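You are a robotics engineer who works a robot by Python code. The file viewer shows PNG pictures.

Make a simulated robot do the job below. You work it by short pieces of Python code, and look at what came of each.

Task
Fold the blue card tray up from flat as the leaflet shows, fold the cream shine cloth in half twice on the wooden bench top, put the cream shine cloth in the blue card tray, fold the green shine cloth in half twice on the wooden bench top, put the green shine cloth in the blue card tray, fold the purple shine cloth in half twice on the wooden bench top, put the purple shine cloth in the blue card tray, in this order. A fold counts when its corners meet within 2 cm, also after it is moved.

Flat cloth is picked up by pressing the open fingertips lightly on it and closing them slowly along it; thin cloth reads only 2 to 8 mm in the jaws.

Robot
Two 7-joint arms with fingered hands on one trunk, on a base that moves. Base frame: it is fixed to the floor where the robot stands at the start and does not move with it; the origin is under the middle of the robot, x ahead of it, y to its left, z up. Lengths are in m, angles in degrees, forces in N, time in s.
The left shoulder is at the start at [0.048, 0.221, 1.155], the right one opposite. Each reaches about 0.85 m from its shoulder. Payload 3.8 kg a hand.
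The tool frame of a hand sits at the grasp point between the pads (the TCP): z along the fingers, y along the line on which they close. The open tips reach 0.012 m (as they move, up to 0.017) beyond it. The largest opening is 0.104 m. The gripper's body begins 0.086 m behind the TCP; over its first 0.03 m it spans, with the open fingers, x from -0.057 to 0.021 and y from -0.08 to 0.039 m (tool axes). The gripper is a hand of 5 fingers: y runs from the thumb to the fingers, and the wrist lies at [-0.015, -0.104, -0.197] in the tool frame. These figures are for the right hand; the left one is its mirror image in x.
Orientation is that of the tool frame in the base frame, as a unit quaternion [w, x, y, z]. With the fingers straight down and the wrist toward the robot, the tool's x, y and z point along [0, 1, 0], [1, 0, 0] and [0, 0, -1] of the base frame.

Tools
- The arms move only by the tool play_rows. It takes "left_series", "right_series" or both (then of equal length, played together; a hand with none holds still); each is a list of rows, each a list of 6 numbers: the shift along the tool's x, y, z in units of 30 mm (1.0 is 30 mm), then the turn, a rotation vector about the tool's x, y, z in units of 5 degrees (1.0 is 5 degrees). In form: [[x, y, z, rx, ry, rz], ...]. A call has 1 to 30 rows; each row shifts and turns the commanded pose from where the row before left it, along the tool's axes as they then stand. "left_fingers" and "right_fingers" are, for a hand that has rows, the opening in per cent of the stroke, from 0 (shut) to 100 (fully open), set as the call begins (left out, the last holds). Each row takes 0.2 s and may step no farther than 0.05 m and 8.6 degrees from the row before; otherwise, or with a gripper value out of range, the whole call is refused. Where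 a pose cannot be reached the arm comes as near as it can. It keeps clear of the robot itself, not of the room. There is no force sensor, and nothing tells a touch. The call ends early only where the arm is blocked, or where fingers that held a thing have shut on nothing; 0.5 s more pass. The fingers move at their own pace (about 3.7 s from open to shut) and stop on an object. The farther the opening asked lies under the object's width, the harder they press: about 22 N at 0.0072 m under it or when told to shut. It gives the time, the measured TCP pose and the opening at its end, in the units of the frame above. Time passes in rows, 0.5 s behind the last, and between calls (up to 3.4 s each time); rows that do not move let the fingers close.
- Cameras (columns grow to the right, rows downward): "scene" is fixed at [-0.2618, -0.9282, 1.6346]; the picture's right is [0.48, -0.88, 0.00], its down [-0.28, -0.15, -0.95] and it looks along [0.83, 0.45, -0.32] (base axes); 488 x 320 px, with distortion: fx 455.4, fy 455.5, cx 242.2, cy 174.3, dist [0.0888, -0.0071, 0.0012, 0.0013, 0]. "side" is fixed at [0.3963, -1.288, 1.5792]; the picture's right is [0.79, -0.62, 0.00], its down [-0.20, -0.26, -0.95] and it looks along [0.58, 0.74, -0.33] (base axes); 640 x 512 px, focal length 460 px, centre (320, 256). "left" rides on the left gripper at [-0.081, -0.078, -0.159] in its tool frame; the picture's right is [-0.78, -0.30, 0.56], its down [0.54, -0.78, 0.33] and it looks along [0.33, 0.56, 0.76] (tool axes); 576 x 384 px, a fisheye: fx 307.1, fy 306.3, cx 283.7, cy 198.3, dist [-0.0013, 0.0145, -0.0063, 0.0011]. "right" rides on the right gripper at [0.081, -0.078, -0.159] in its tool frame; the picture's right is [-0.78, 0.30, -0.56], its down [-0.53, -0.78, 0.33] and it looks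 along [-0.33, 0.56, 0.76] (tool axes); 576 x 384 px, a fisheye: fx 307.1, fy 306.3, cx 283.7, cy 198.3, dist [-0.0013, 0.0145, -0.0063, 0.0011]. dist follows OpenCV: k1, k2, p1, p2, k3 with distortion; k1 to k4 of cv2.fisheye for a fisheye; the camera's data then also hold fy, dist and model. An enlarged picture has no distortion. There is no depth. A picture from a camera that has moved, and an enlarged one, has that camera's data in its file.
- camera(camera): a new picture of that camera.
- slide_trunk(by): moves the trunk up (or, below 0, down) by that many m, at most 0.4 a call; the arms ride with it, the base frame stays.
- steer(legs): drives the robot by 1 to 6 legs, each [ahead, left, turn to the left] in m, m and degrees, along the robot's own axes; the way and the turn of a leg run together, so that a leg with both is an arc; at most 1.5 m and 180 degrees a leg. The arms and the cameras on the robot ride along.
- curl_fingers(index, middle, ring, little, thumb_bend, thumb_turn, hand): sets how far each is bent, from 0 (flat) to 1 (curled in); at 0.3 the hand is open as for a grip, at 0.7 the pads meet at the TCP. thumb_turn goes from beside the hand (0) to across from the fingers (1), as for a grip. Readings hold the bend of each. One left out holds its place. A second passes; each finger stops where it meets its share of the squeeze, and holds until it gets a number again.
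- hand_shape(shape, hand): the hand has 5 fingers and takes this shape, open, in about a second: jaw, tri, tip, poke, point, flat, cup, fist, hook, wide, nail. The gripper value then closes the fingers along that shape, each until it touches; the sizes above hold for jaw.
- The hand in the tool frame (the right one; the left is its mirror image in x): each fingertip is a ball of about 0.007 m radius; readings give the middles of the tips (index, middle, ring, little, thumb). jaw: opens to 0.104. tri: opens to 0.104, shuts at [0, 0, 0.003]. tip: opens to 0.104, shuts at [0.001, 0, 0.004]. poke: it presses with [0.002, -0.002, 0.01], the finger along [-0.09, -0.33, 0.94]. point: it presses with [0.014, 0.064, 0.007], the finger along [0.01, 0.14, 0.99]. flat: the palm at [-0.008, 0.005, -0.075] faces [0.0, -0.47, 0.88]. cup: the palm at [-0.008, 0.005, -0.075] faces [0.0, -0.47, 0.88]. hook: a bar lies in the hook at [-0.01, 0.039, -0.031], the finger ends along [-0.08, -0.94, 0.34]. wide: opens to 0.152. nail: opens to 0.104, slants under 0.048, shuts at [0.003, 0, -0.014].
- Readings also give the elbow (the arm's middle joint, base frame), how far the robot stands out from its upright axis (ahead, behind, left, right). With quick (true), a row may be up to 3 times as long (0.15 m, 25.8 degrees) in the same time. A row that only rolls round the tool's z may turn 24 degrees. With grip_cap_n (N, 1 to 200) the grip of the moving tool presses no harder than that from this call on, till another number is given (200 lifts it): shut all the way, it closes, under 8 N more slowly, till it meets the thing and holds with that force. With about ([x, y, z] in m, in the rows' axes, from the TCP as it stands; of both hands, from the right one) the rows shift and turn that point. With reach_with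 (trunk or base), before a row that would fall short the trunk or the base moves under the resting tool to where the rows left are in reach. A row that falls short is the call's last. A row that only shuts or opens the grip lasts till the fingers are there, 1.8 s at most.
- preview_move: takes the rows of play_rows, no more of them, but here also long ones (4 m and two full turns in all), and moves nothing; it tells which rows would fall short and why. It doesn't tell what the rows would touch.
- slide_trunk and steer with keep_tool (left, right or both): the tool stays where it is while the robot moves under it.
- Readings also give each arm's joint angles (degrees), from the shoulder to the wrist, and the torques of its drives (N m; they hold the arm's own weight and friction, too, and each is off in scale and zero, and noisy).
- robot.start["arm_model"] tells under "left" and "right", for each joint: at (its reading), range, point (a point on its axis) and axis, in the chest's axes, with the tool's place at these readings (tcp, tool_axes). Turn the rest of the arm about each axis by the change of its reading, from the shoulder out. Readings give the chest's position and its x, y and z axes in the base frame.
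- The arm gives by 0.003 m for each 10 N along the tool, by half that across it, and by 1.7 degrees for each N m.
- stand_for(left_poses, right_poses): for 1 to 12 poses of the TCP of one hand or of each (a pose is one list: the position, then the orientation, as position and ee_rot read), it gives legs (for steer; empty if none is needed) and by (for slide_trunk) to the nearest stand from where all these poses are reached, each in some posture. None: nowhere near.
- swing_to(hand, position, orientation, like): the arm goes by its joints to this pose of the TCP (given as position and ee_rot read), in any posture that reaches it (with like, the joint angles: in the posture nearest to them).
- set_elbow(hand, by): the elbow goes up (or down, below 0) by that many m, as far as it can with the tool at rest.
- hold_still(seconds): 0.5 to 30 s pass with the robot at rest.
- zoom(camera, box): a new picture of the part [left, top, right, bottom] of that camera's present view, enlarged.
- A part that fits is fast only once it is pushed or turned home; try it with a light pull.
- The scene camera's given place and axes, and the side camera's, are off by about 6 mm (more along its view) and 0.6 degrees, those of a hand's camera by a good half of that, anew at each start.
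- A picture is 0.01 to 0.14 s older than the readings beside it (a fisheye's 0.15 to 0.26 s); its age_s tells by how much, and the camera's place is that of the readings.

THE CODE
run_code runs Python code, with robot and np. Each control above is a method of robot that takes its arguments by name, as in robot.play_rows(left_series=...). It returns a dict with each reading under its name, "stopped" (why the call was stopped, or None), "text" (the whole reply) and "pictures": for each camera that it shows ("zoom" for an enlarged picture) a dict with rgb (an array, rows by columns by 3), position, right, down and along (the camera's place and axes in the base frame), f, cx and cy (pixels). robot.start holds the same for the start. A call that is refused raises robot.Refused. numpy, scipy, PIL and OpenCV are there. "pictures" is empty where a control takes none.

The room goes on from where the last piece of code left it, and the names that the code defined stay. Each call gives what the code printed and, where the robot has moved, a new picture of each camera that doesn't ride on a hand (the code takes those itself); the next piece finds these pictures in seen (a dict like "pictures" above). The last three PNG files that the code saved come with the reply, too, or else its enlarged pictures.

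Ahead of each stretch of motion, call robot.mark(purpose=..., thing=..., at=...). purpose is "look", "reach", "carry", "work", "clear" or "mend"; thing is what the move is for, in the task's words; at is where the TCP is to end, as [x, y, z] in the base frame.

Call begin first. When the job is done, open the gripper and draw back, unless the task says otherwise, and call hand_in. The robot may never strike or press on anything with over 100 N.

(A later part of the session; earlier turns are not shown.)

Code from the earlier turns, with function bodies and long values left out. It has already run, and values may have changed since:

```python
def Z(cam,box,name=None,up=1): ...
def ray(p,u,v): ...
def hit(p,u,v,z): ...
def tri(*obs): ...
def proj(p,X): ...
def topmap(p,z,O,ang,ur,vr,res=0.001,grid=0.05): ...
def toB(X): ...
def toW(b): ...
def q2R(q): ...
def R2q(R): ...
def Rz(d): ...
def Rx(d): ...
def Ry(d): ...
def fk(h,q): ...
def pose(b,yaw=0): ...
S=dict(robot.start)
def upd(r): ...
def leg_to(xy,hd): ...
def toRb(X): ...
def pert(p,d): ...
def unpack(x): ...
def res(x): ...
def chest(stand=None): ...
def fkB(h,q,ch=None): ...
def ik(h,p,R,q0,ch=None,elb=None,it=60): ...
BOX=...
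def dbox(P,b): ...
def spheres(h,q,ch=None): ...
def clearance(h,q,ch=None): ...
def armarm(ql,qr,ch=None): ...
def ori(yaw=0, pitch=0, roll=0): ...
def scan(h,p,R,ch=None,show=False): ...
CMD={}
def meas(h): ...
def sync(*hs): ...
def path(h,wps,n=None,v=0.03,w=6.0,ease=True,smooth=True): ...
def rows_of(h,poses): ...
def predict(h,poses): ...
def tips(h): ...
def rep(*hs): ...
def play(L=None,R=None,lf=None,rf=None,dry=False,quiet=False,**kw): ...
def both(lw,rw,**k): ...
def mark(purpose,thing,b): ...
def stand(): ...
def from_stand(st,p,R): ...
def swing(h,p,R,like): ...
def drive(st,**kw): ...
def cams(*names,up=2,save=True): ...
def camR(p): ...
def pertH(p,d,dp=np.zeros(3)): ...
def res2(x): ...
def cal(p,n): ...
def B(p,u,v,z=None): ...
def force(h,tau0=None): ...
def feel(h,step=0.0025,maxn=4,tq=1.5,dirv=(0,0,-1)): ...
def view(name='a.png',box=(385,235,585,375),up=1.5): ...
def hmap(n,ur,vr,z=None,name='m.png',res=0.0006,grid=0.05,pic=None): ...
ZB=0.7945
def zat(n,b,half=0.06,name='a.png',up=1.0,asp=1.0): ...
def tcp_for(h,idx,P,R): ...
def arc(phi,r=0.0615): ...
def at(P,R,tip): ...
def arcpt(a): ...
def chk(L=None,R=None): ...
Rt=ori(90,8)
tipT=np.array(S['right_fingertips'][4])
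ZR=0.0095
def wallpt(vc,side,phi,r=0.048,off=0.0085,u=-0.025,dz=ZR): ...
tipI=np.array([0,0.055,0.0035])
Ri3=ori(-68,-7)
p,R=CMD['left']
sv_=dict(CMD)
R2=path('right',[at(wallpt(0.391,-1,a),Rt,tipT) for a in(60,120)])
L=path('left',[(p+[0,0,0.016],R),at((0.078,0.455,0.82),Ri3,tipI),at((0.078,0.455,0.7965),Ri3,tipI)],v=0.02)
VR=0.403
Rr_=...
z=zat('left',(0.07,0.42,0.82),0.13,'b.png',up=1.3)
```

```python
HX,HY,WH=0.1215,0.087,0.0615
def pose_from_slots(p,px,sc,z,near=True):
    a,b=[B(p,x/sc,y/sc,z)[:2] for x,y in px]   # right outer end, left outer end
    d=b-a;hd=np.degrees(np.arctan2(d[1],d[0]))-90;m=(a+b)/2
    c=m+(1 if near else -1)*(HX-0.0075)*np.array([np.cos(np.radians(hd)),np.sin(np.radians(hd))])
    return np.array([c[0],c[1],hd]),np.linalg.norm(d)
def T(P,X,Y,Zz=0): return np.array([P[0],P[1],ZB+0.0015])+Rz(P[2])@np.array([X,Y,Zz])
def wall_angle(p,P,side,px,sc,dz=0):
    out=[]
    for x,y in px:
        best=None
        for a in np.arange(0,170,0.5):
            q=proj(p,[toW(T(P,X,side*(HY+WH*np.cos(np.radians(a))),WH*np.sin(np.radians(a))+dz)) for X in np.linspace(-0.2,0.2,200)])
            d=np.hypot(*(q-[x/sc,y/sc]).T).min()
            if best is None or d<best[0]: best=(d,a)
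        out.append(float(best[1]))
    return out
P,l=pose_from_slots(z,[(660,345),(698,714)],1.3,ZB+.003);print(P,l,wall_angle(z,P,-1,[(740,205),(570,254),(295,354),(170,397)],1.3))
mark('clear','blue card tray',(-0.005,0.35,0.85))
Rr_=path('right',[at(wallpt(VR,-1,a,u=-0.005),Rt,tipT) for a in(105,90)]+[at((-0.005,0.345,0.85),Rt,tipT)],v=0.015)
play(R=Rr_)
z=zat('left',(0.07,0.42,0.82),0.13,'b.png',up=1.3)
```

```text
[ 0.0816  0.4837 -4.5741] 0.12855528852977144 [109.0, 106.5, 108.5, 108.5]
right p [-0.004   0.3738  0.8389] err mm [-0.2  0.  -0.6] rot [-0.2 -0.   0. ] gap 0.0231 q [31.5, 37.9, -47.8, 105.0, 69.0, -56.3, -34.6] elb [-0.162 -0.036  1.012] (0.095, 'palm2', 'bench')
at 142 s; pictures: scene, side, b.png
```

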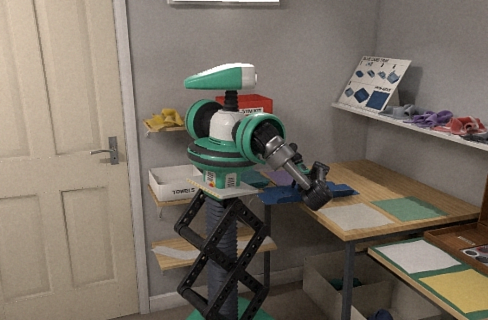

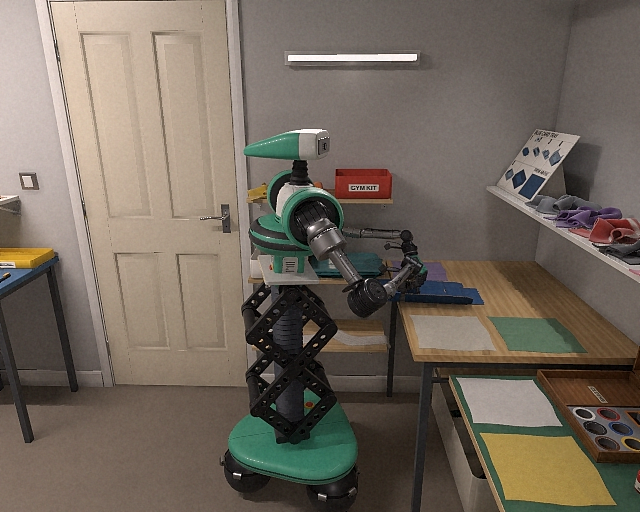

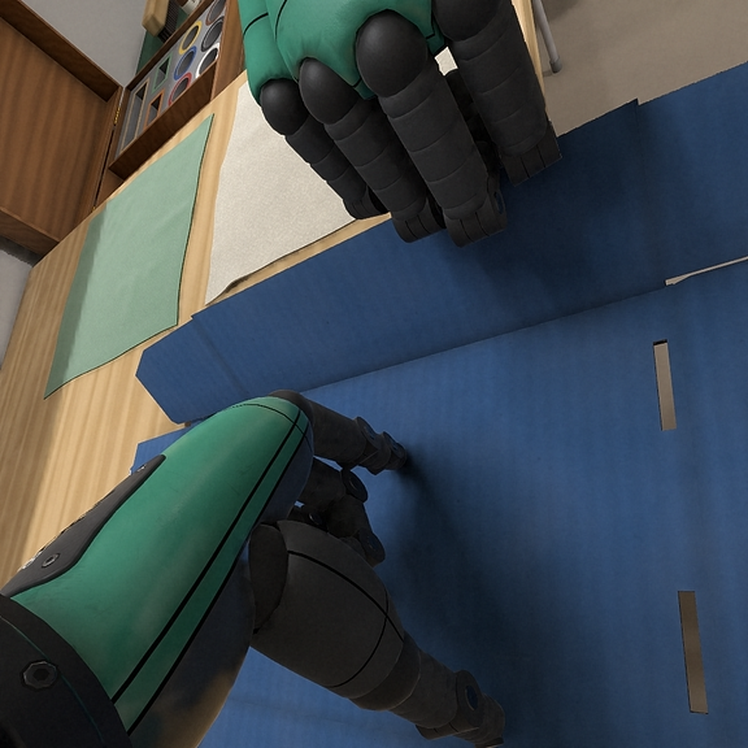

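```python
P,l=pose_from_slots(z,[(659,342),(699,712)],1.3,ZB+.003);print(P,l,wall_angle(z,P,-1,[(632,101),(565,134),(380,223),(200,311)],1.3))
z2=zat('right',tips('right')[4]+[0,0.02,-0.01],0.06,'a.png',up=1.2)
```

```text
[ 0.0814  0.4833 -4.3653] 0.12924263270459588 [51.0, 51.5, 52.0, 50.5]
at 142 s; pictures: a.png
```

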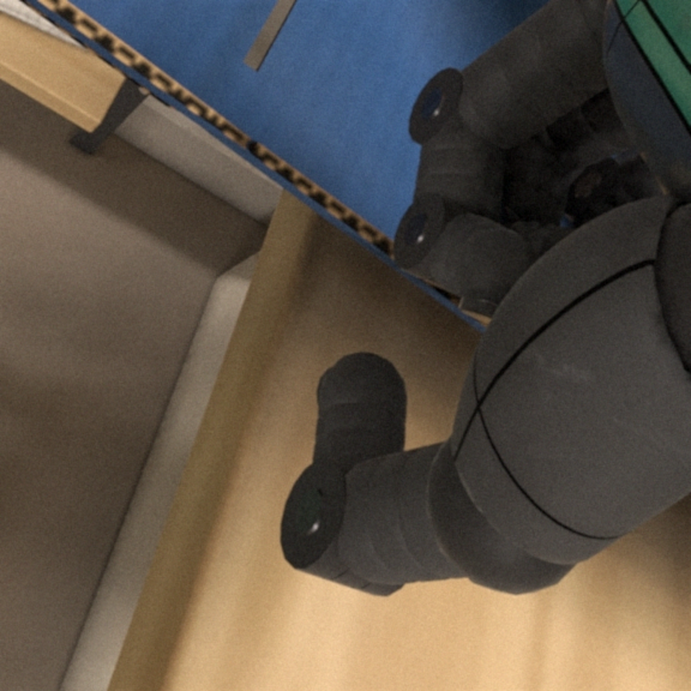

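```python
def wpt(P,side,phi,X,r=0.048,off=0.0085,dz=0.0):
    a=np.radians(phi);return T(P,X,side*(HY+r*np.cos(a)+off*np.sin(a)),r*np.sin(a)-off*np.cos(a)+dz)
mark('work','blue card tray',(-0.01,0.48,0.81))
p,R=CMD['left']
L=path('left',[(p+[0,0.003,0.012],R),at((0.066,0.492,0.81),Ri3,tipI),at((0.066,0.492,0.7955),Ri3,tipI)],n=6)
Rt=ori(86,8)
R1=path('right',[at(wpt(P,-1,44,-0.1,dz=ZR),Rt,tipT)],n=6)
sv_=dict(CMD);CMD['right']=R1[-1]
R2=path('right',[at(wpt(P,-1,a,-0.1,r=r_,off=o,dz=ZR),Rt,tipT) for a,r_,o in((60,.048,.0085),(80,.048,.0085),(100,.048,.0085),(120,.048,.009),(140,.047,.01),(155,.046,.011),(170,.046,.011))],v=0.011);CMD.update(sv_)
if chk(L,R1+R2):
    play(L=L,R=R1);play(R=R2);rep('left')
z=zat('left',(0.04,0.46,0.82),0.12,'b.png',up=1.3)
```

```text
chk left err 0.0001 (0.011, 'elb', 'upper') [ 46.  29. -48.  75.  72. -73. -57.] [-0.293  0.682  1.034]
 chk right err 0.0001 (0.069, 'palm2', 'bench') [ 35.  21. -55.  94.  53. -53. -24.] [-0.157  0.048  0.986]
 armarm (0.017, 'palm2', 'palm2')
left p [0.0467 0.5427 0.8126] err mm [1.  0.4 6.9] rot [-1.5 -0.9 -0.2] gap 0.0983 q [45.4, 29.5, -46.2, 75.2, 73.5, -72.9, -58.3] elb [-0.295  0.684  1.033] (0.014, 'elb', 'upper')
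right p [-0.0248  0.3916  0.8216] err mm [ 0.  -0.8 -0.6] rot [-0.2  0.1  0.2] gap 0.0234 q [28.6, 35.8, -49.8, 106.7, 60.2, -53.2, -26.8] elb [-0.173 -0.029  0.999] (0.078, 'palm2', 'bench')
right p [-0.0165  0.4694  0.8266] err mm [ 1.9 -6.5 12.8] rot [-0.5 -0.5 -0.3] gap 0.0234 q [35.6, 21.6, -54.2, 95.5, 52.8, -55.4, -22.2] elb [-0.153  0.047  0.989] (0.082, 'palm2', 'bench')
left p [0.0464 0.5403 0.8127] err mm [ 0.7 -2.   7. ] rot [-1.1 -0.9  0.3] gap 0.0983 q [45.3, 29.4, -46.4, 75.1, 73.0, -72.6, -57.9] elb [-0.295  0.683  1.033] (0.013, 'elb', 'upper')
at 147 s; pictures: scene, side, b.png
```

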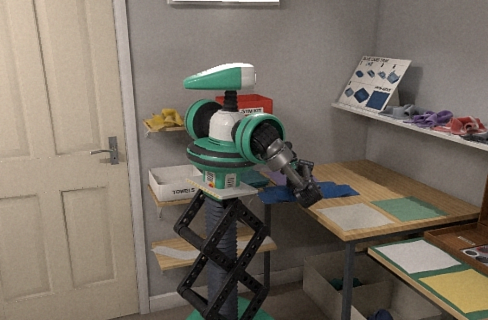

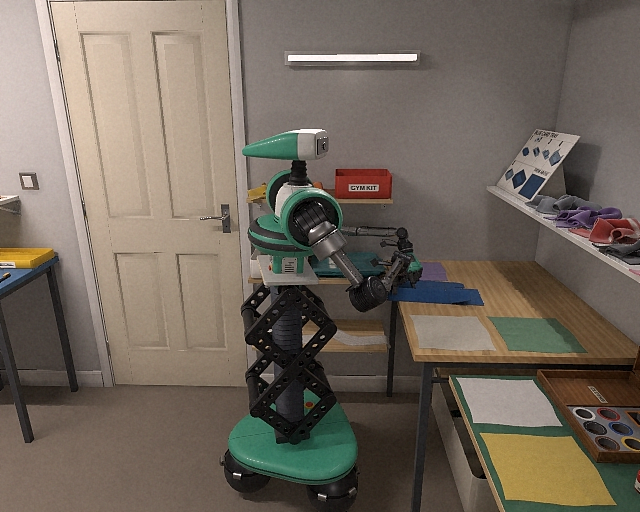

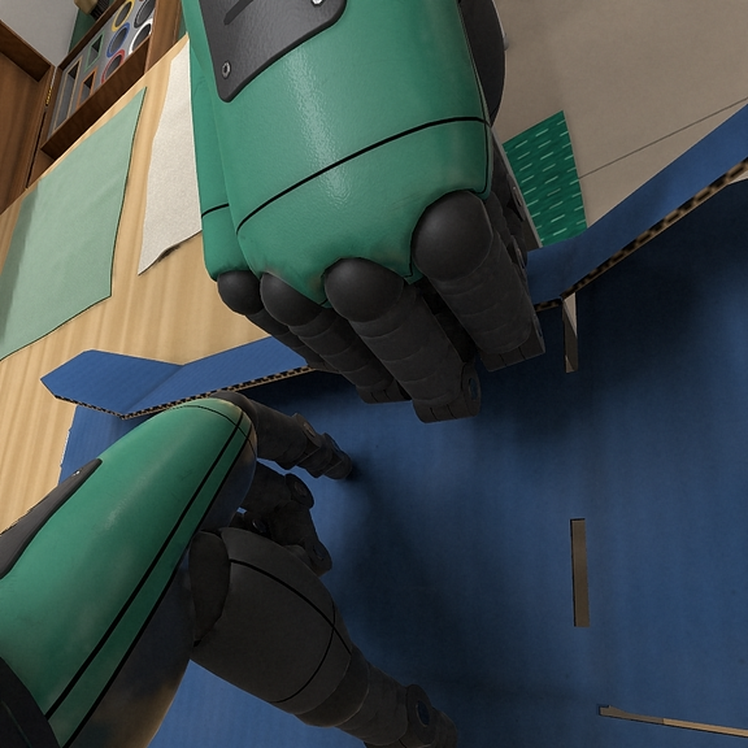

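```python
P,l=pose_from_slots(z,[(568,262),(583,627)],1.3,ZB+.003)
a,b=B(z,577/1.3,519/1.3,ZB+.003),B(z,583/1.3,627/1.3,ZB+.003);print(a,b,B(z,572/1.3,372/1.3,ZB+.003),B(z,600/1.3,710/1.3,ZB+.003))
c=B(z,572/1.3,372/1.3,ZB+.003);d=b-c;hd=np.degrees(np.arctan2(d[1],d[0]))-90;m=(a+c)/2;P=np.array([*(m+Rz(hd)@[HX-.0075,0,0])[:2],hd]);print(P,wall_angle(z,P,-1,[(552,304),(300,372),(135,415)],1.3))
mark('clear','blue card tray',(-0.015,0.37,0.86))
play(R=path('right',[at(wpt(P,-1,a,-0.1,dz=ZR),Rt,tipT) for a in(125,105,85)]+[at(wpt(P,-1,62,-0.1,r=0.056,off=0.02,dz=ZR),Rt,tipT)],v=0.015))
z=zat('left',(0.04,0.46,0.82),0.12,'b.png',up=1.3)
```

```text
[-0.0274  0.5254  0.7975] [-0.024   0.5615  0.7975] [-0.0339  0.4692  0.7975] [-0.0252  0.5865  0.7975]
[ 0.0826  0.485  -6.156 ] [145.0, 146.0, 145.5]
right p [-0.0271  0.3949  0.8336] err mm [ 0.5  0.7 -1.5] rot [-0.1 -0.1  0.1] gap 0.0234 q [29.1, 35.7, -49.7, 108.6, 58.9, -54.6, -24.5] elb [-0.172 -0.028  1.   ] (0.09, 'palm2', 'bench')
at 150 s; pictures: scene, side, b.png
```

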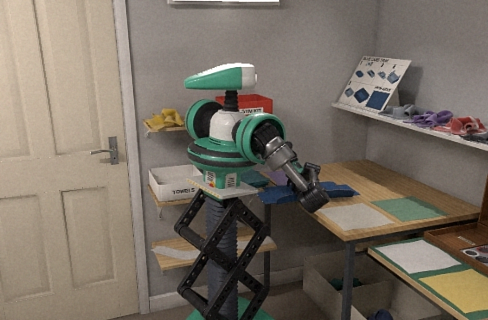

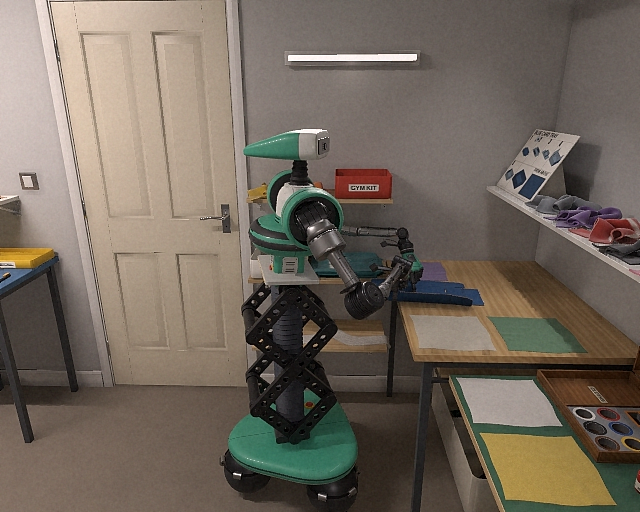

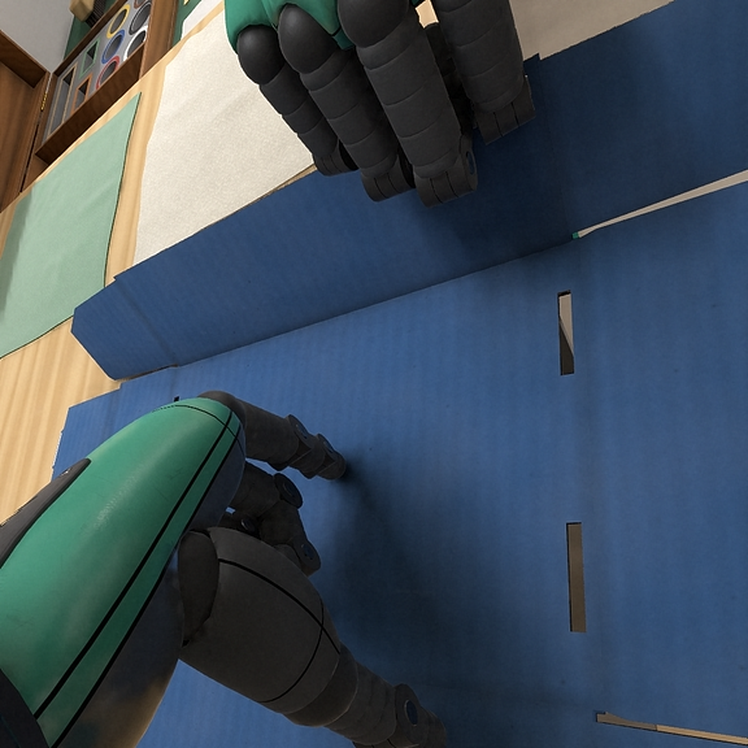

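```python
P,l=pose_from_slots(z,[(564,292),(578,632)],1.3,ZB+.003);print(P,l,wall_angle(z,P,-1,[(536,55),(310,174),(120,274)],1.3))
z2=zat('right',tips('right')[4]+[0,0.02,-0.01],0.06,'a.png',up=1.1)
view('b.png',(360,255,490,335),1.5)
```

```text
[ 0.0828  0.4847 -6.4998] 0.12966382467786036 [55.0, 55.5, 55.5]
at 153 s; pictures: a.png, b.png
```

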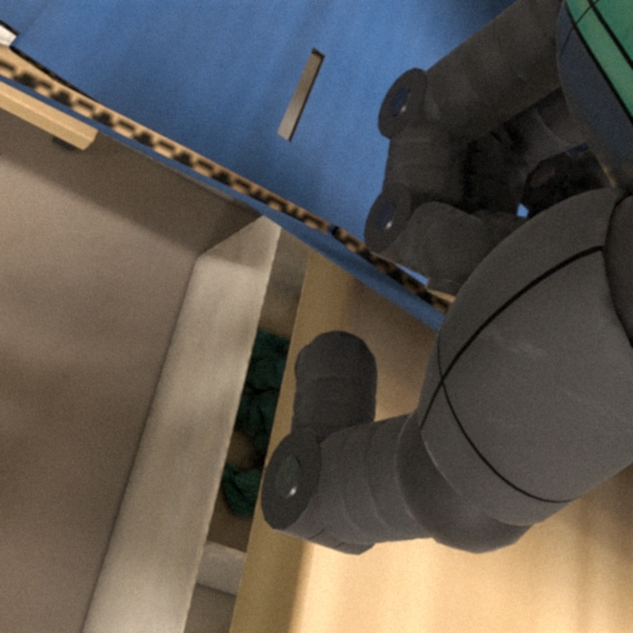

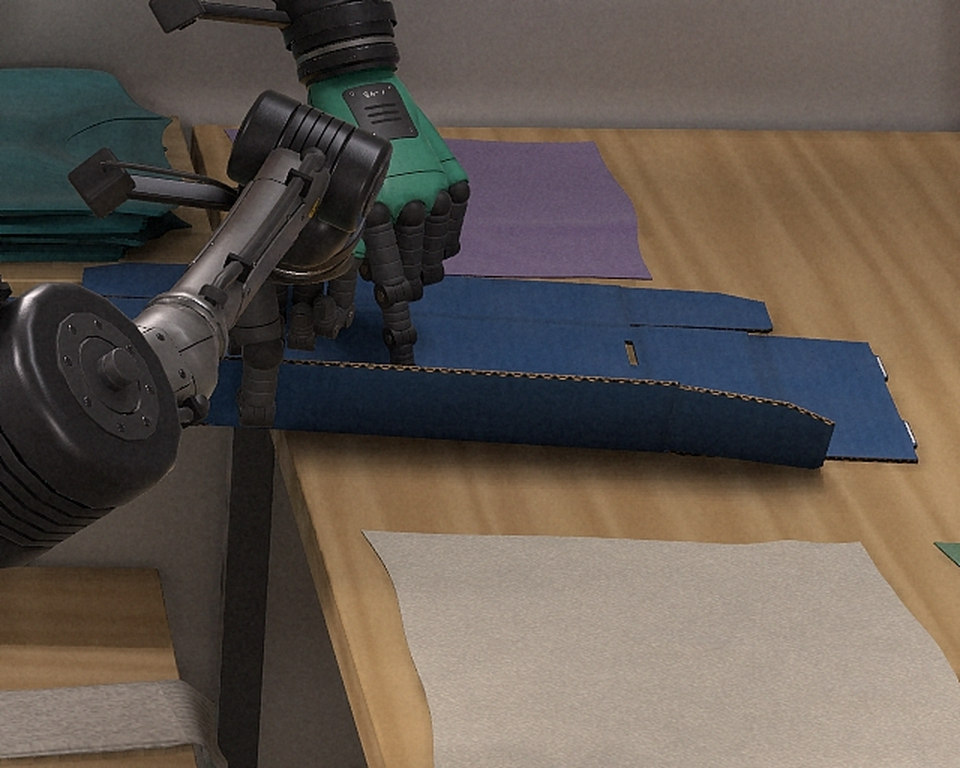

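```python
def ept(P,side,end,phi,psi,s=0.055,h=0.042,off=0.0095,dz=0.0):
    f,a=np.radians(phi),np.radians(psi)
    hd=np.array([0,side*np.cos(f),np.sin(f)]);nin=np.array([0,-side*np.sin(f),np.cos(f)]);ex=np.array([end,0,0.])
    e=np.cos(a)*ex+np.sin(a)*nin;no=np.sin(a)*ex-np.cos(a)*nin
    q=np.array([end*HX,side*HY,0])+h*hd+s*e+off*no
    return T(P,q[0],q[1],q[2]+dz)
mark('work','blue card tray',ept(P,-1,-1,58,105,dz=ZR))
Rr_=path('right',[at(ept(P,-1,-1,55,-14,off=0.016,dz=ZR),Rt,tipT)]+[at(ept(P,-1,-1,58,a,dz=ZR),Rt,tipT) for a in(0,20,40,60,80,95,108)],v=0.014)
if chk(None,Rr_): play(R=Rr_)
z=zat('left',(-0.02,0.44,0.83),0.11,'b.png',up=1.2)
```

```text
chk right err 0.0001 (0.088, 'palm2', 'bench') [ 34.  24. -52. 104.  52. -60. -18.] [-0.157  0.034  0.989]
 armarm (0.046, 'palm2', 'palm2')
right p [-0.0326  0.4644  0.8602] err mm [1.2 0.3 0.3] rot [-0.3 -0.1 -0.1] gap 0.0228 q [34.4, 23.5, -52.0, 103.8, 51.5, -60.2, -17.8] elb [-0.155  0.035  0.989] (0.116, 'palm2', 'bench')
at 157 s; pictures: scene, side, b.png
```

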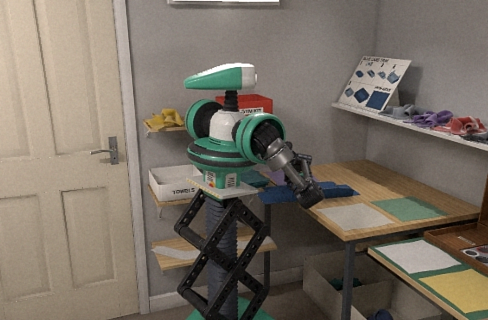

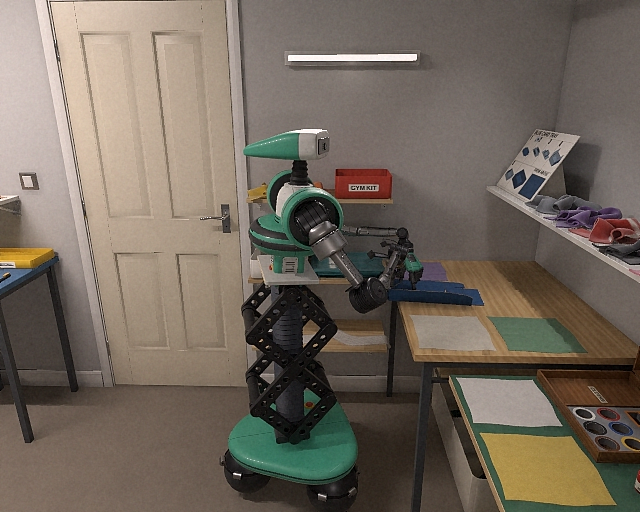

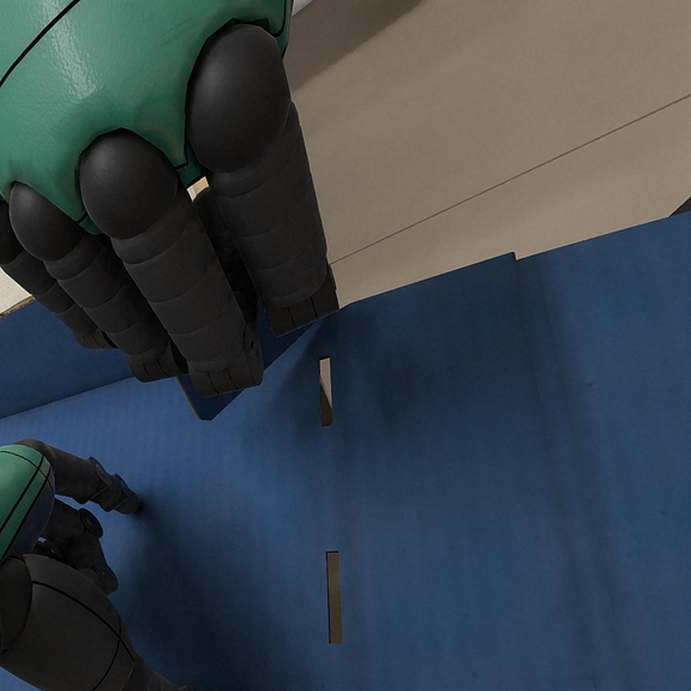

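```python
tipN=np.array([0.0003,0.0575,0.0035]);Rh=ori(68,-6)
RtL=ori(-72,8);tipTL=np.array([-0.0011,-0.0278,-0.0153])
p,R=CMD['left'];pr,Rr=CMD['right']
L=path('left',[(p+[0,0.005,0.04],R),at((-0.025,0.625,0.87),RtL,tipTL)],n=12)
g=T(P,-0.03,-0.072,0.016+ZR)
Rr_=path('right',[(pr+[-0.012,-0.012,0.04],Rr),at(g+[-0.02,-0.005,0.075],Rh,tipN)],n=12)
mark('reach','blue card tray',at(g,Rh,tipN)[0])
if chk(L,Rr_): play(L=L,R=Rr_,lf=38,rf=100)
print(S['right_fingertips'],S['left_fingertips'])
view('a.png',(360,255,490,335),1.5)
```

```text
chk left err 0.0 (0.003, 'elb', 'upper') [ 34.  44. -33.  87.  94. -76. -71.] [-0.37   0.733  1.041]
 chk right err 0.0001 (0.122, 'palm2', 'bench') [ 37.  34. -45. 115.  49. -79.   2.] [-0.141 -0.012  1.018]
 armarm (0.051, 'palm2', 'palm2')
[[0.0044, -0.0115, -0.0501], [-0.0087, -0.0029, -0.0467], [-0.0255, -0.0067, -0.0554], [-0.0359, -0.008, -0.0613], [0.003, -0.0286, -0.0149]] [[-0.0006, 0.0569, 0.0021], [0.0097, -0.0041, -0.0472], [0.0246, -0.0072, -0.0547], [0.0367, -0.0082, -0.0615], [0.0004, -0.0593, 0.0028]]
at 157 s; pictures: a.png
```

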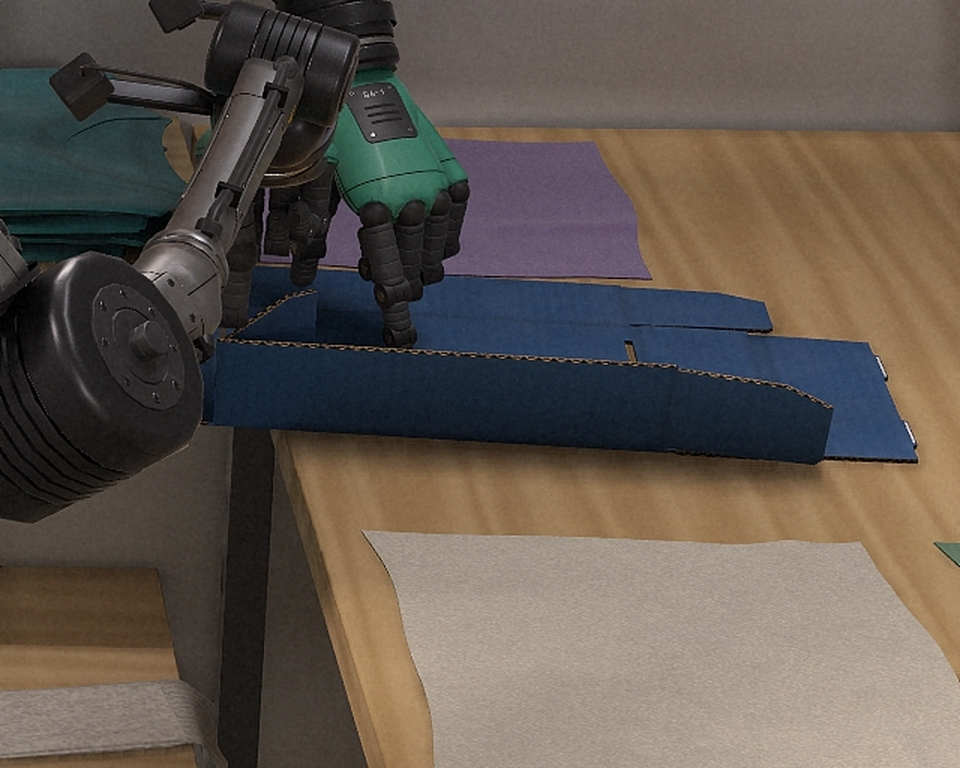

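```python
for yw in(-62,-55,-48):
    RtL=ori(yw,8);L=path('left',[(p+[0,0.005,0.04],R),at((-0.025,0.605,0.865),RtL,tipTL)],n=12)
    qs,em,w,el=predict('left',L);print(yw,em,w,el,qs[-1].round(0))
RtL=ori(-55,8);L=path('left',[(p+[0,0.005,0.04],R),at((-0.025,0.605,0.865),RtL,tipTL)],n=12)
if chk(L,Rr_): play(L=L,R=Rr_,lf=38,rf=100)
print(S['right_fingertips'],S['left_fingertips'])
view('a.png',(360,255,490,335),1.5)
```

```text
-62 2.0582931761888613e-06 (0.003, 'elb', 'upper') [-0.3862  0.7333  1.0356] [ 30.  46. -33.  93.  89. -67. -59.]
-55 2.067254070516289e-06 (0.003, 'elb', 'upper') [-0.3969  0.7362  1.0359] [ 27.  47. -32.  96.  85. -62. -52.]
-48 2.1287655482633635e-06 (0.004, 'elb', 'upper') [-0.4066  0.7388  1.0367] [ 25.  48. -31.  99.  81. -57. -44.]
 chk left err 0.0 (0.003, 'elb', 'upper') [ 27.  47. -32.  96.  85. -62. -52.] [-0.397  0.736  1.036]
 chk right err 0.0001 (0.122, 'palm2', 'bench') [ 37.  34. -45. 115.  49. -79.   2.] [-0.141 -0.012  1.018]
 armarm (0.051, 'palm2', 'palm2')
[[0.0044, -0.0115, -0.0501], [-0.0087, -0.0029, -0.0467], [-0.0255, -0.0067, -0.0554], [-0.0359, -0.008, -0.0613], [0.003, -0.0286, -0.0149]] [[-0.0006, 0.0569, 0.0021], [0.0097, -0.0041, -0.0472], [0.0246, -0.0072, -0.0547], [0.0367, -0.0082, -0.0615], [0.0004, -0.0593, 0.0028]]
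at 159 s; pictures: a.png
```

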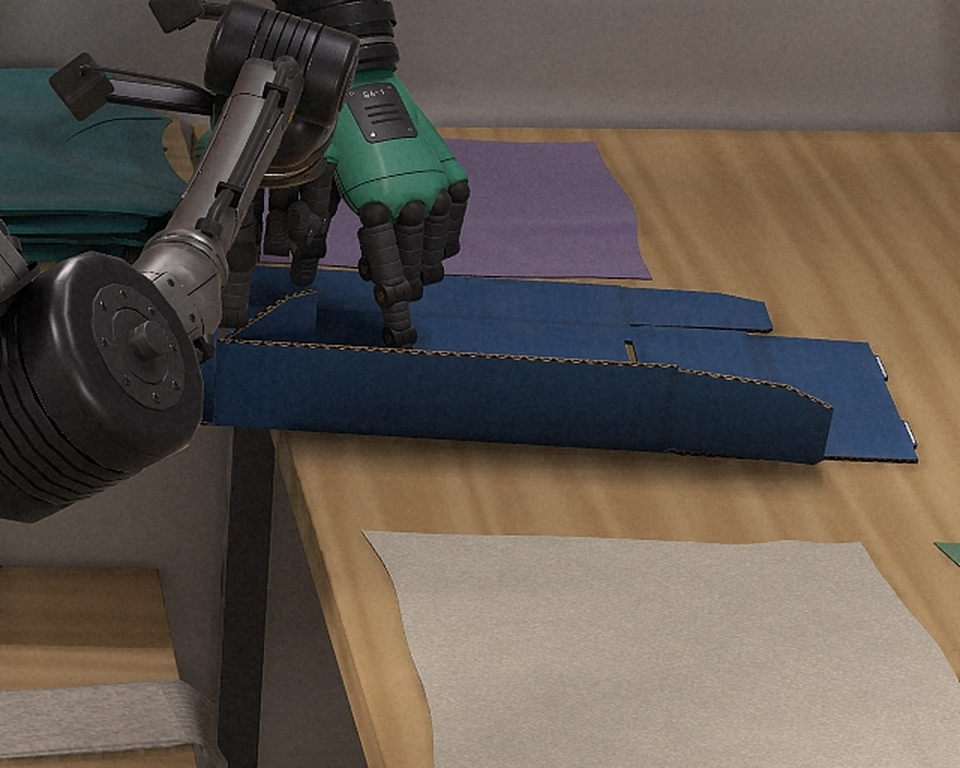

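```python
r=upd(robot.set_elbow(hand='left',by=-0.03));rep('left')
RtL=ori(-66,8);L=path('left',[(p+[0,0.005,0.04],R),at((-0.025,0.61,0.865),RtL,tipTL)],n=12)
if chk(L,Rr_): play(L=L,R=Rr_,lf=38,rf=100)
print(S['right_fingertips'],S['left_fingertips'])
view('a.png',(360,255,490,335),1.5)
```

```text
left p [0.0485 0.539  0.8129] err mm [ 2.7 -3.2  7.2] rot [-1.8 -0.8  0.2] gap 0.0907 q [39.5, 23.0, -33.8, 75.1, 63.9, -79.4, -60.8] elb [-0.298  0.656  1.009] (0.043, 'elb', 'upper')
 chk left err 0.0 (0.028, 'elb', 'towel') [ 25.  35. -19.  91.  80. -80. -65.] [-0.379  0.696  1.001]
 chk right err 0.0001 (0.122, 'palm2', 'bench') [ 37.  34. -45. 115.  48. -79.   2.] [-0.142 -0.012  1.018]
 armarm (0.051, 'palm2', 'palm2')
left p [-0.0116  0.5836  0.853 ] err mm [ 0.4  0.2 -0.7] rot [-0.1  0.  -0.1] gap 0.0403 q [24.7, 34.8, -18.8, 90.8, 79.8, -80.1, -65.1] elb [-0.378  0.696  1.   ] (0.027, 'elb', 'towel')
right p [0.0046 0.3588 0.9055] err mm [ 0.7  0.  -0.5] rot [0.  0.2 0.1] gap 0.0954 q [37.3, 33.7, -45.1, 114.8, 48.9, -79.1, 1.8] elb [-0.141 -0.012  1.018] (0.16, 'palm2', 'bench')
[[0.0011, 0.0554, 0.0039], [-0.0087, -0.0029, -0.0467], [-0.0255, -0.0067, -0.0554], [-0.0359, -0.008, -0.0613], [0.0005, -0.0589, 0.0022]] [[-0.001, 0.0268, -0.0138], [0.0097, -0.0041, -0.0472], [0.0246, -0.0072, -0.0547], [0.0354, -0.0088, -0.0621], [-0.001, -0.028, -0.0156]]
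at 165 s; pictures: scene, side, a.png
```

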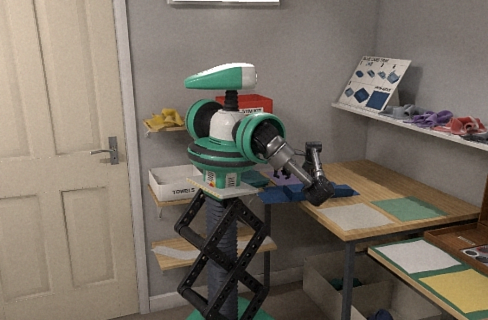

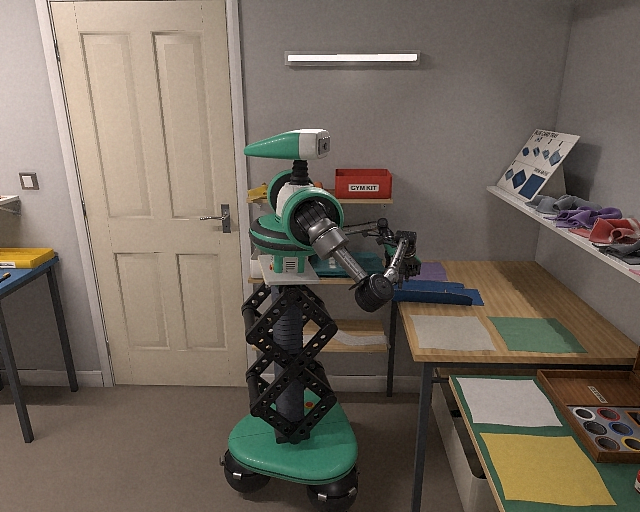

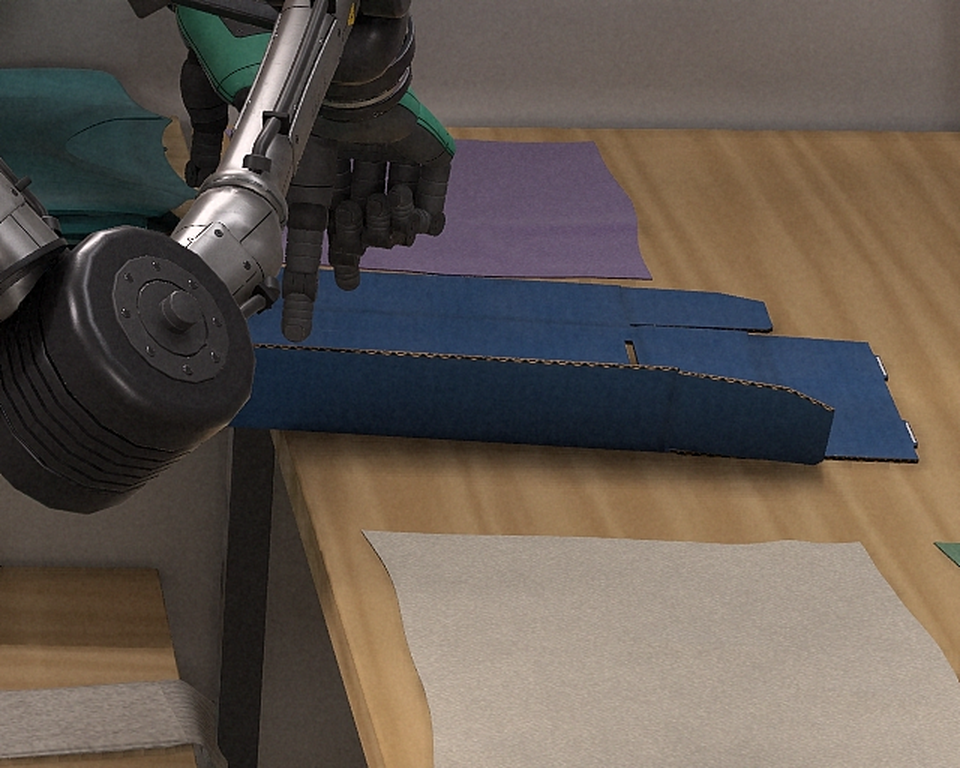

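```python
z=zat('left',(-0.02,0.47,0.82),0.14,'b.png',up=1.3)
z2=zat('right',(-0.02,0.45,0.82),0.12,'a.png',up=1.3)
```

```text
at 168 s; pictures: b.png, a.png
```

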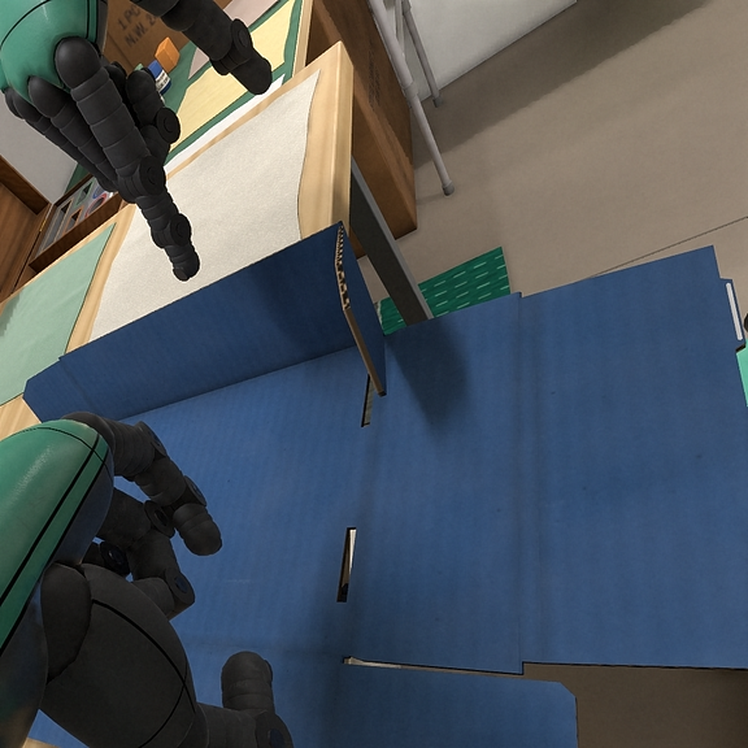

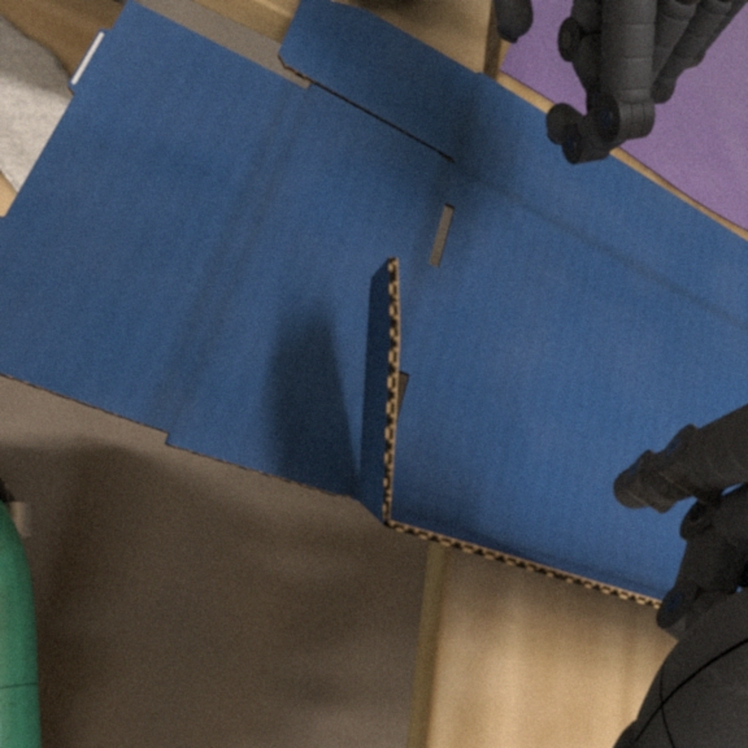

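```python
def slotpose(p,px_in_r,px_in_l,px_out_l,sc,z,near=True):
    c,a,b=[B(p,x/sc,y/sc,z) for x,y in(px_in_r,px_in_l,px_out_l)];d=b-c;hd=np.degrees(np.arctan2(d[1],d[0]))-90
    return np.array([*((a+c)/2+Rz(hd)@[(HX-.0075)*(1 if near else -1),0,0])[:2],hd])
P=slotpose(z,(365,426),(351,528),(342,602),1.3,ZB+.003);print(P,wall_angle(z,P,-1,[(338,224),(200,290),(66,354)],1.3))
z2b=dict(z2);z2b['position']=z2['position']-[0,0,ZR]
def toT(P,b): return Rz(-P[2])@(np.array(b)-[P[0],P[1],ZB+.0015])
for n,(a,b) in {'ear tip top':((347,308),(393,260)),'hinge top':((342,222),(388,522)),'slot':((351,528),(435,265))}.items():
    X,e=tri((z,a[0]/1.3,a[1]/1.3),(z2b,b[0]/1.3,b[1]/1.3));print(n,toT(P,toB(X)),e)
```

```text
[ 0.0836  0.4853 -5.8093] [60.0, 58.5, 60.0]
ear tip top [-0.1381 -0.0301  0.0736] [0.0012, 0.0012]
hinge top [-0.1182 -0.1085  0.0611] [0.0018, 0.0018]
slot [-0.1125  0.0294  0.0025] [0.0017, 0.0017]
at 168 s; pictures: none, as the robot has not moved
```

```python
tipN=np.array(S['right_fingertips'][0]);WH=0.064
g=T(P,-0.022,-0.068,0.0145+ZR);g2=g+[0.0,-0.071,0]
Rr_=path('right',[at(g+[0,0,0.03],Rh,tipN),at(g,Rh,tipN)],v=0.02);sv_=dict(CMD);CMD['right']=Rr_[-1];Rr_+=path('right',[at(g2,Rh,tipN)],v=0.012);CMD.update(sv_)
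mark('carry','blue card tray',Rr_[-1][0])
if chk(None,Rr_): play(R=Rr_)
r=upd(robot.curl_fingers(index=0.95,hand='left'))
pl_=hmap('left',(-0.2,0.22),(0.26,0.68),z=ZB+.003,name='a.png',res=0.0007)
```

```text
chk right err 0.0 (0.084, 'palm2', 'bench') [ 30.  42. -43. 108.  53. -66. -10.] [-0.169 -0.056  1.02 ]
 armarm (0.149, 'palm2', 'palm2')
right p [0.0365 0.298  0.8292] err mm [ 1.1  0.2 -0.5] rot [-0.1 -0.2  0.1] gap 0.1 q [29.6, 41.7, -43.3, 107.8, 52.3, -65.9, -9.8] elb [-0.168 -0.055  1.02 ] (0.084, 'palm2', 'bench')
at 173 s; pictures: scene, side, a.png
```

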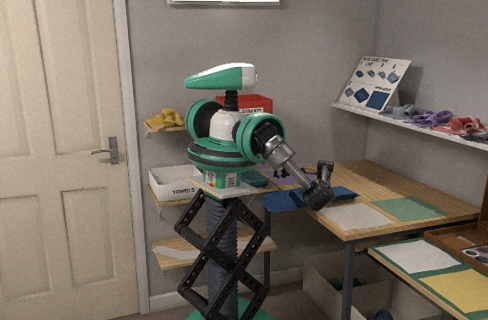

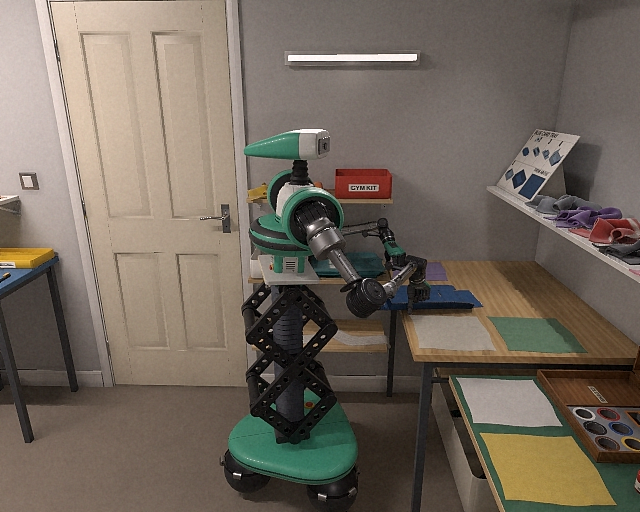

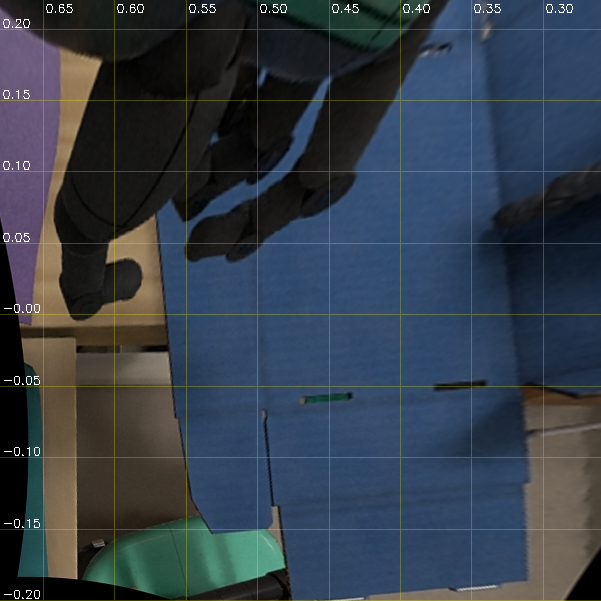

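```python
P=np.array([0.0595,0.416,5.7]);tipTL=np.array(S['left_fingertips'][4]);print(S['left_fingertips'])
Rh=ori(62,-7);RtL=ori(-78,8);tipN=np.array([0.0005,0.056,0.0035])
g=T(P,0.018,0.016,0.0085+ZR)
Rr_=path('right',[at(T(P,-0.018,-0.07,0.075+ZR),Rh,tipN),at(g+[0,0,0.065],Rh,tipN),at(g+[0,0,0.01],Rh,tipN),at(g-[0,0,0.0085],Rh,tipN)],v=0.022)
L=path('left',[at(T(P,-0.1,0.166,0.04),RtL,tipTL),at(T(P,-0.1,0.163,-0.0135),RtL,tipTL),at(T(P,-0.1,0.138,-0.0135),RtL,tipTL)],n=len(Rr_))
sv_=dict(CMD);CMD['left']=L[-1]
L2=path('left',[at(wpt(P,1,a,-0.1,r=0.05,off=o),RtL,tipTL) for a,o in((5,.0085),(20,.0085),(40,.0085),(60,.0085),(80,.0085),(100,.0085),(120,.009),(136,.01))],v=0.011);CMD.update(sv_)
mark('work','blue card tray',L[-1][0])
if chk(L+L2,Rr_):
    play(L=L,R=Rr_);print(tips('right')[[0,4]])
    z=zat('left',tips('left')[4]+[0,-0.02,0.01],0.06,'a.png',up=1.0)
```

```text
[[-0.0059, 0.0, -0.0282], [0.0097, -0.0041, -0.0472], [0.0246, -0.0072, -0.0547], [0.0354, -0.0088, -0.0621], [-0.001, -0.028, -0.0156]]
 chk left err 0.0 (0.005, 'elb', 'towel') [ 23.  25. -32.  98.  70. -78. -61.] [-0.368  0.649  0.971]
 chk right err 0.0 (0.07, 'palm2', 'bench') [ 37.  26. -50.  95.  41. -68.   0.] [-0.143  0.026  1.002]
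 armarm (0.032, 'palm2', 'palm2')
at 173 s; pictures: none, as the robot has not moved
```

```python
BOX['towel']=((-0.655,0.65,0.8),(-0.40,0.95,0.887));BOX['upper']=((-0.665,0.688,1.14),(-0.01,0.95,1.27))
if chk(L+L2,Rr_):
    play(L=L,R=Rr_);print(tips('right')[[0,4]])
    z=zat('left',tips('left')[4]+[0,-0.02,0.01],0.06,'a.png',up=1.0)
```

```text
chk left err 0.0 (0.009, 'elb', 'towel') [ 23.  25. -32.  98.  70. -78. -61.] [-0.368  0.649  0.971]
 chk right err 0.0 (0.07, 'palm2', 'bench') [ 37.  26. -50.  95.  41. -68.   0.] [-0.143  0.026  1.002]
 armarm (0.032, 'palm2', 'palm2')
left p [-0.0466  0.515   0.774 ] err mm [-0.1  0.7  3.1] rot [ 0.  -0.4 -0. ] gap 0.0234 q [20.1, 29.9, -26.4, 88.2, 76.9, -77.1, -76.6] elb [-0.387  0.668  0.976] (0.009, 'elb', 'towel')
right p [0.0506 0.3856 0.8221] err mm [0.2 0.8 6.3] rot [ 1.2 -0.8  0.2] gap 0.0974 q [37.6, 26.8, -50.4, 96.2, 41.7, -66.9, 0.7] elb [-0.141  0.022  1.003] (0.077, 'palm2', 'bench')
[[0.0767 0.435  0.8134]
 [0.0227 0.3338 0.8256]]
at 176 s; pictures: scene, side, a.png
```

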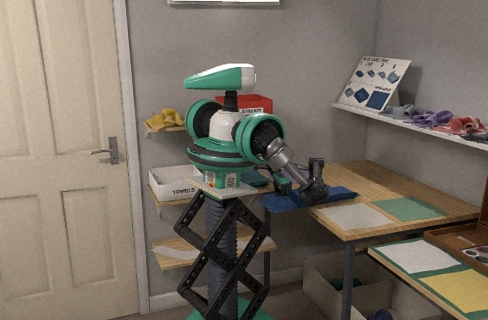

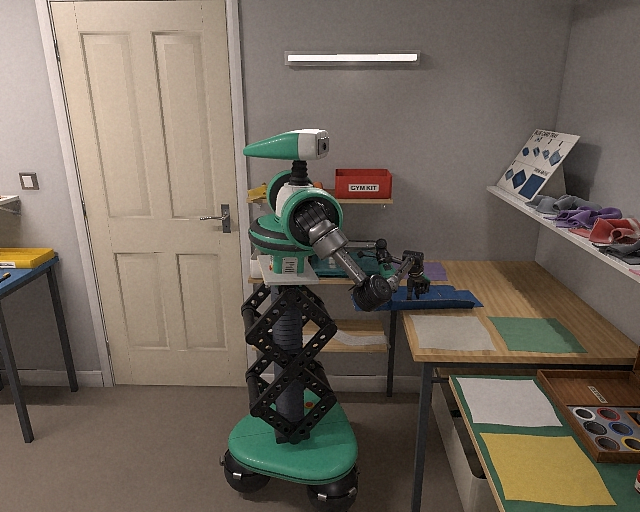

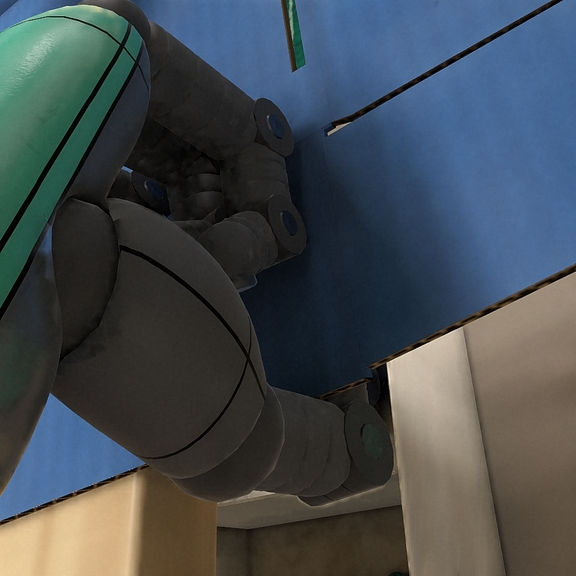

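```python
L2=path('left',[at(wpt(P,1,a,-0.1,r=r_,off=o),RtL,tipTL) for a,r_,o in((5,.05,.0085),(20,.051,.0085),(40,.052,.0085),(60,.053,.0085),(80,.054,.0085),(100,.055,.0085),(114,.055,.009),(128,.055,.0095))],v=0.011)
if chk(L2,None):
    play(L=L2);rep('right')
    z=zat('right',(-0.02,0.45,0.82),0.11,'a.png',up=1.2)
    L3=path('left',[at(wpt(P,1,a,-0.1,r=r_,off=o),RtL,tipTL) for a,r_,o in((115,.059,.009),(100,.061,.0085),(85,.064,.0085),(72,.072,.012))],v=0.008)
    if chk(L3,None): play(L=L3)
    z2=zat('right',(-0.02,0.45,0.82),0.11,'b.png',up=1.2)
```

```text
chk left err 0.0 (0.009, 'elb', 'towel') [ 23.  26. -31.  99.  71. -79. -61.] [-0.368  0.651  0.973]
 armarm (0.033, 'palm2', 'palm2')
left p [-0.0381  0.4387  0.8362] err mm [0.7 1.3 2.6] rot [ 0.1 -0.4 -0. ] gap 0.0238 q [23.5, 26.1, -31.1, 99.6, 71.1, -78.6, -60.2] elb [-0.366  0.654  0.973] (0.014, 'elb', 'towel')
right p [0.0531 0.3862 0.8212] err mm [2.7 1.4 5.4] rot [ 1.2 -1.1 -0.1] gap 0.102 q [37.4, 26.8, -50.3, 96.3, 41.2, -66.6, 1.0] elb [-0.143  0.022  1.002] (0.076, 'palm2', 'bench')
 chk left err 0.0001 (0.014, 'elb', 'towel') [ 23.  32. -25.  99.  78. -82. -64.] [-0.38   0.679  0.985]
 armarm (0.036, 'palm2', 'palm2')
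left p [-0.044   0.497   0.8494] err mm [ 0.8 -0.1  0.2] rot [ 0.  -0.2 -0. ] gap 0.0231 q [22.9, 31.8, -25.6, 99.4, 77.6, -82.0, -64.4] elb [-0.379  0.68   0.986] (0.018, 'elb', 'towel')
at 182 s; pictures: scene, side, a.png, b.png
```

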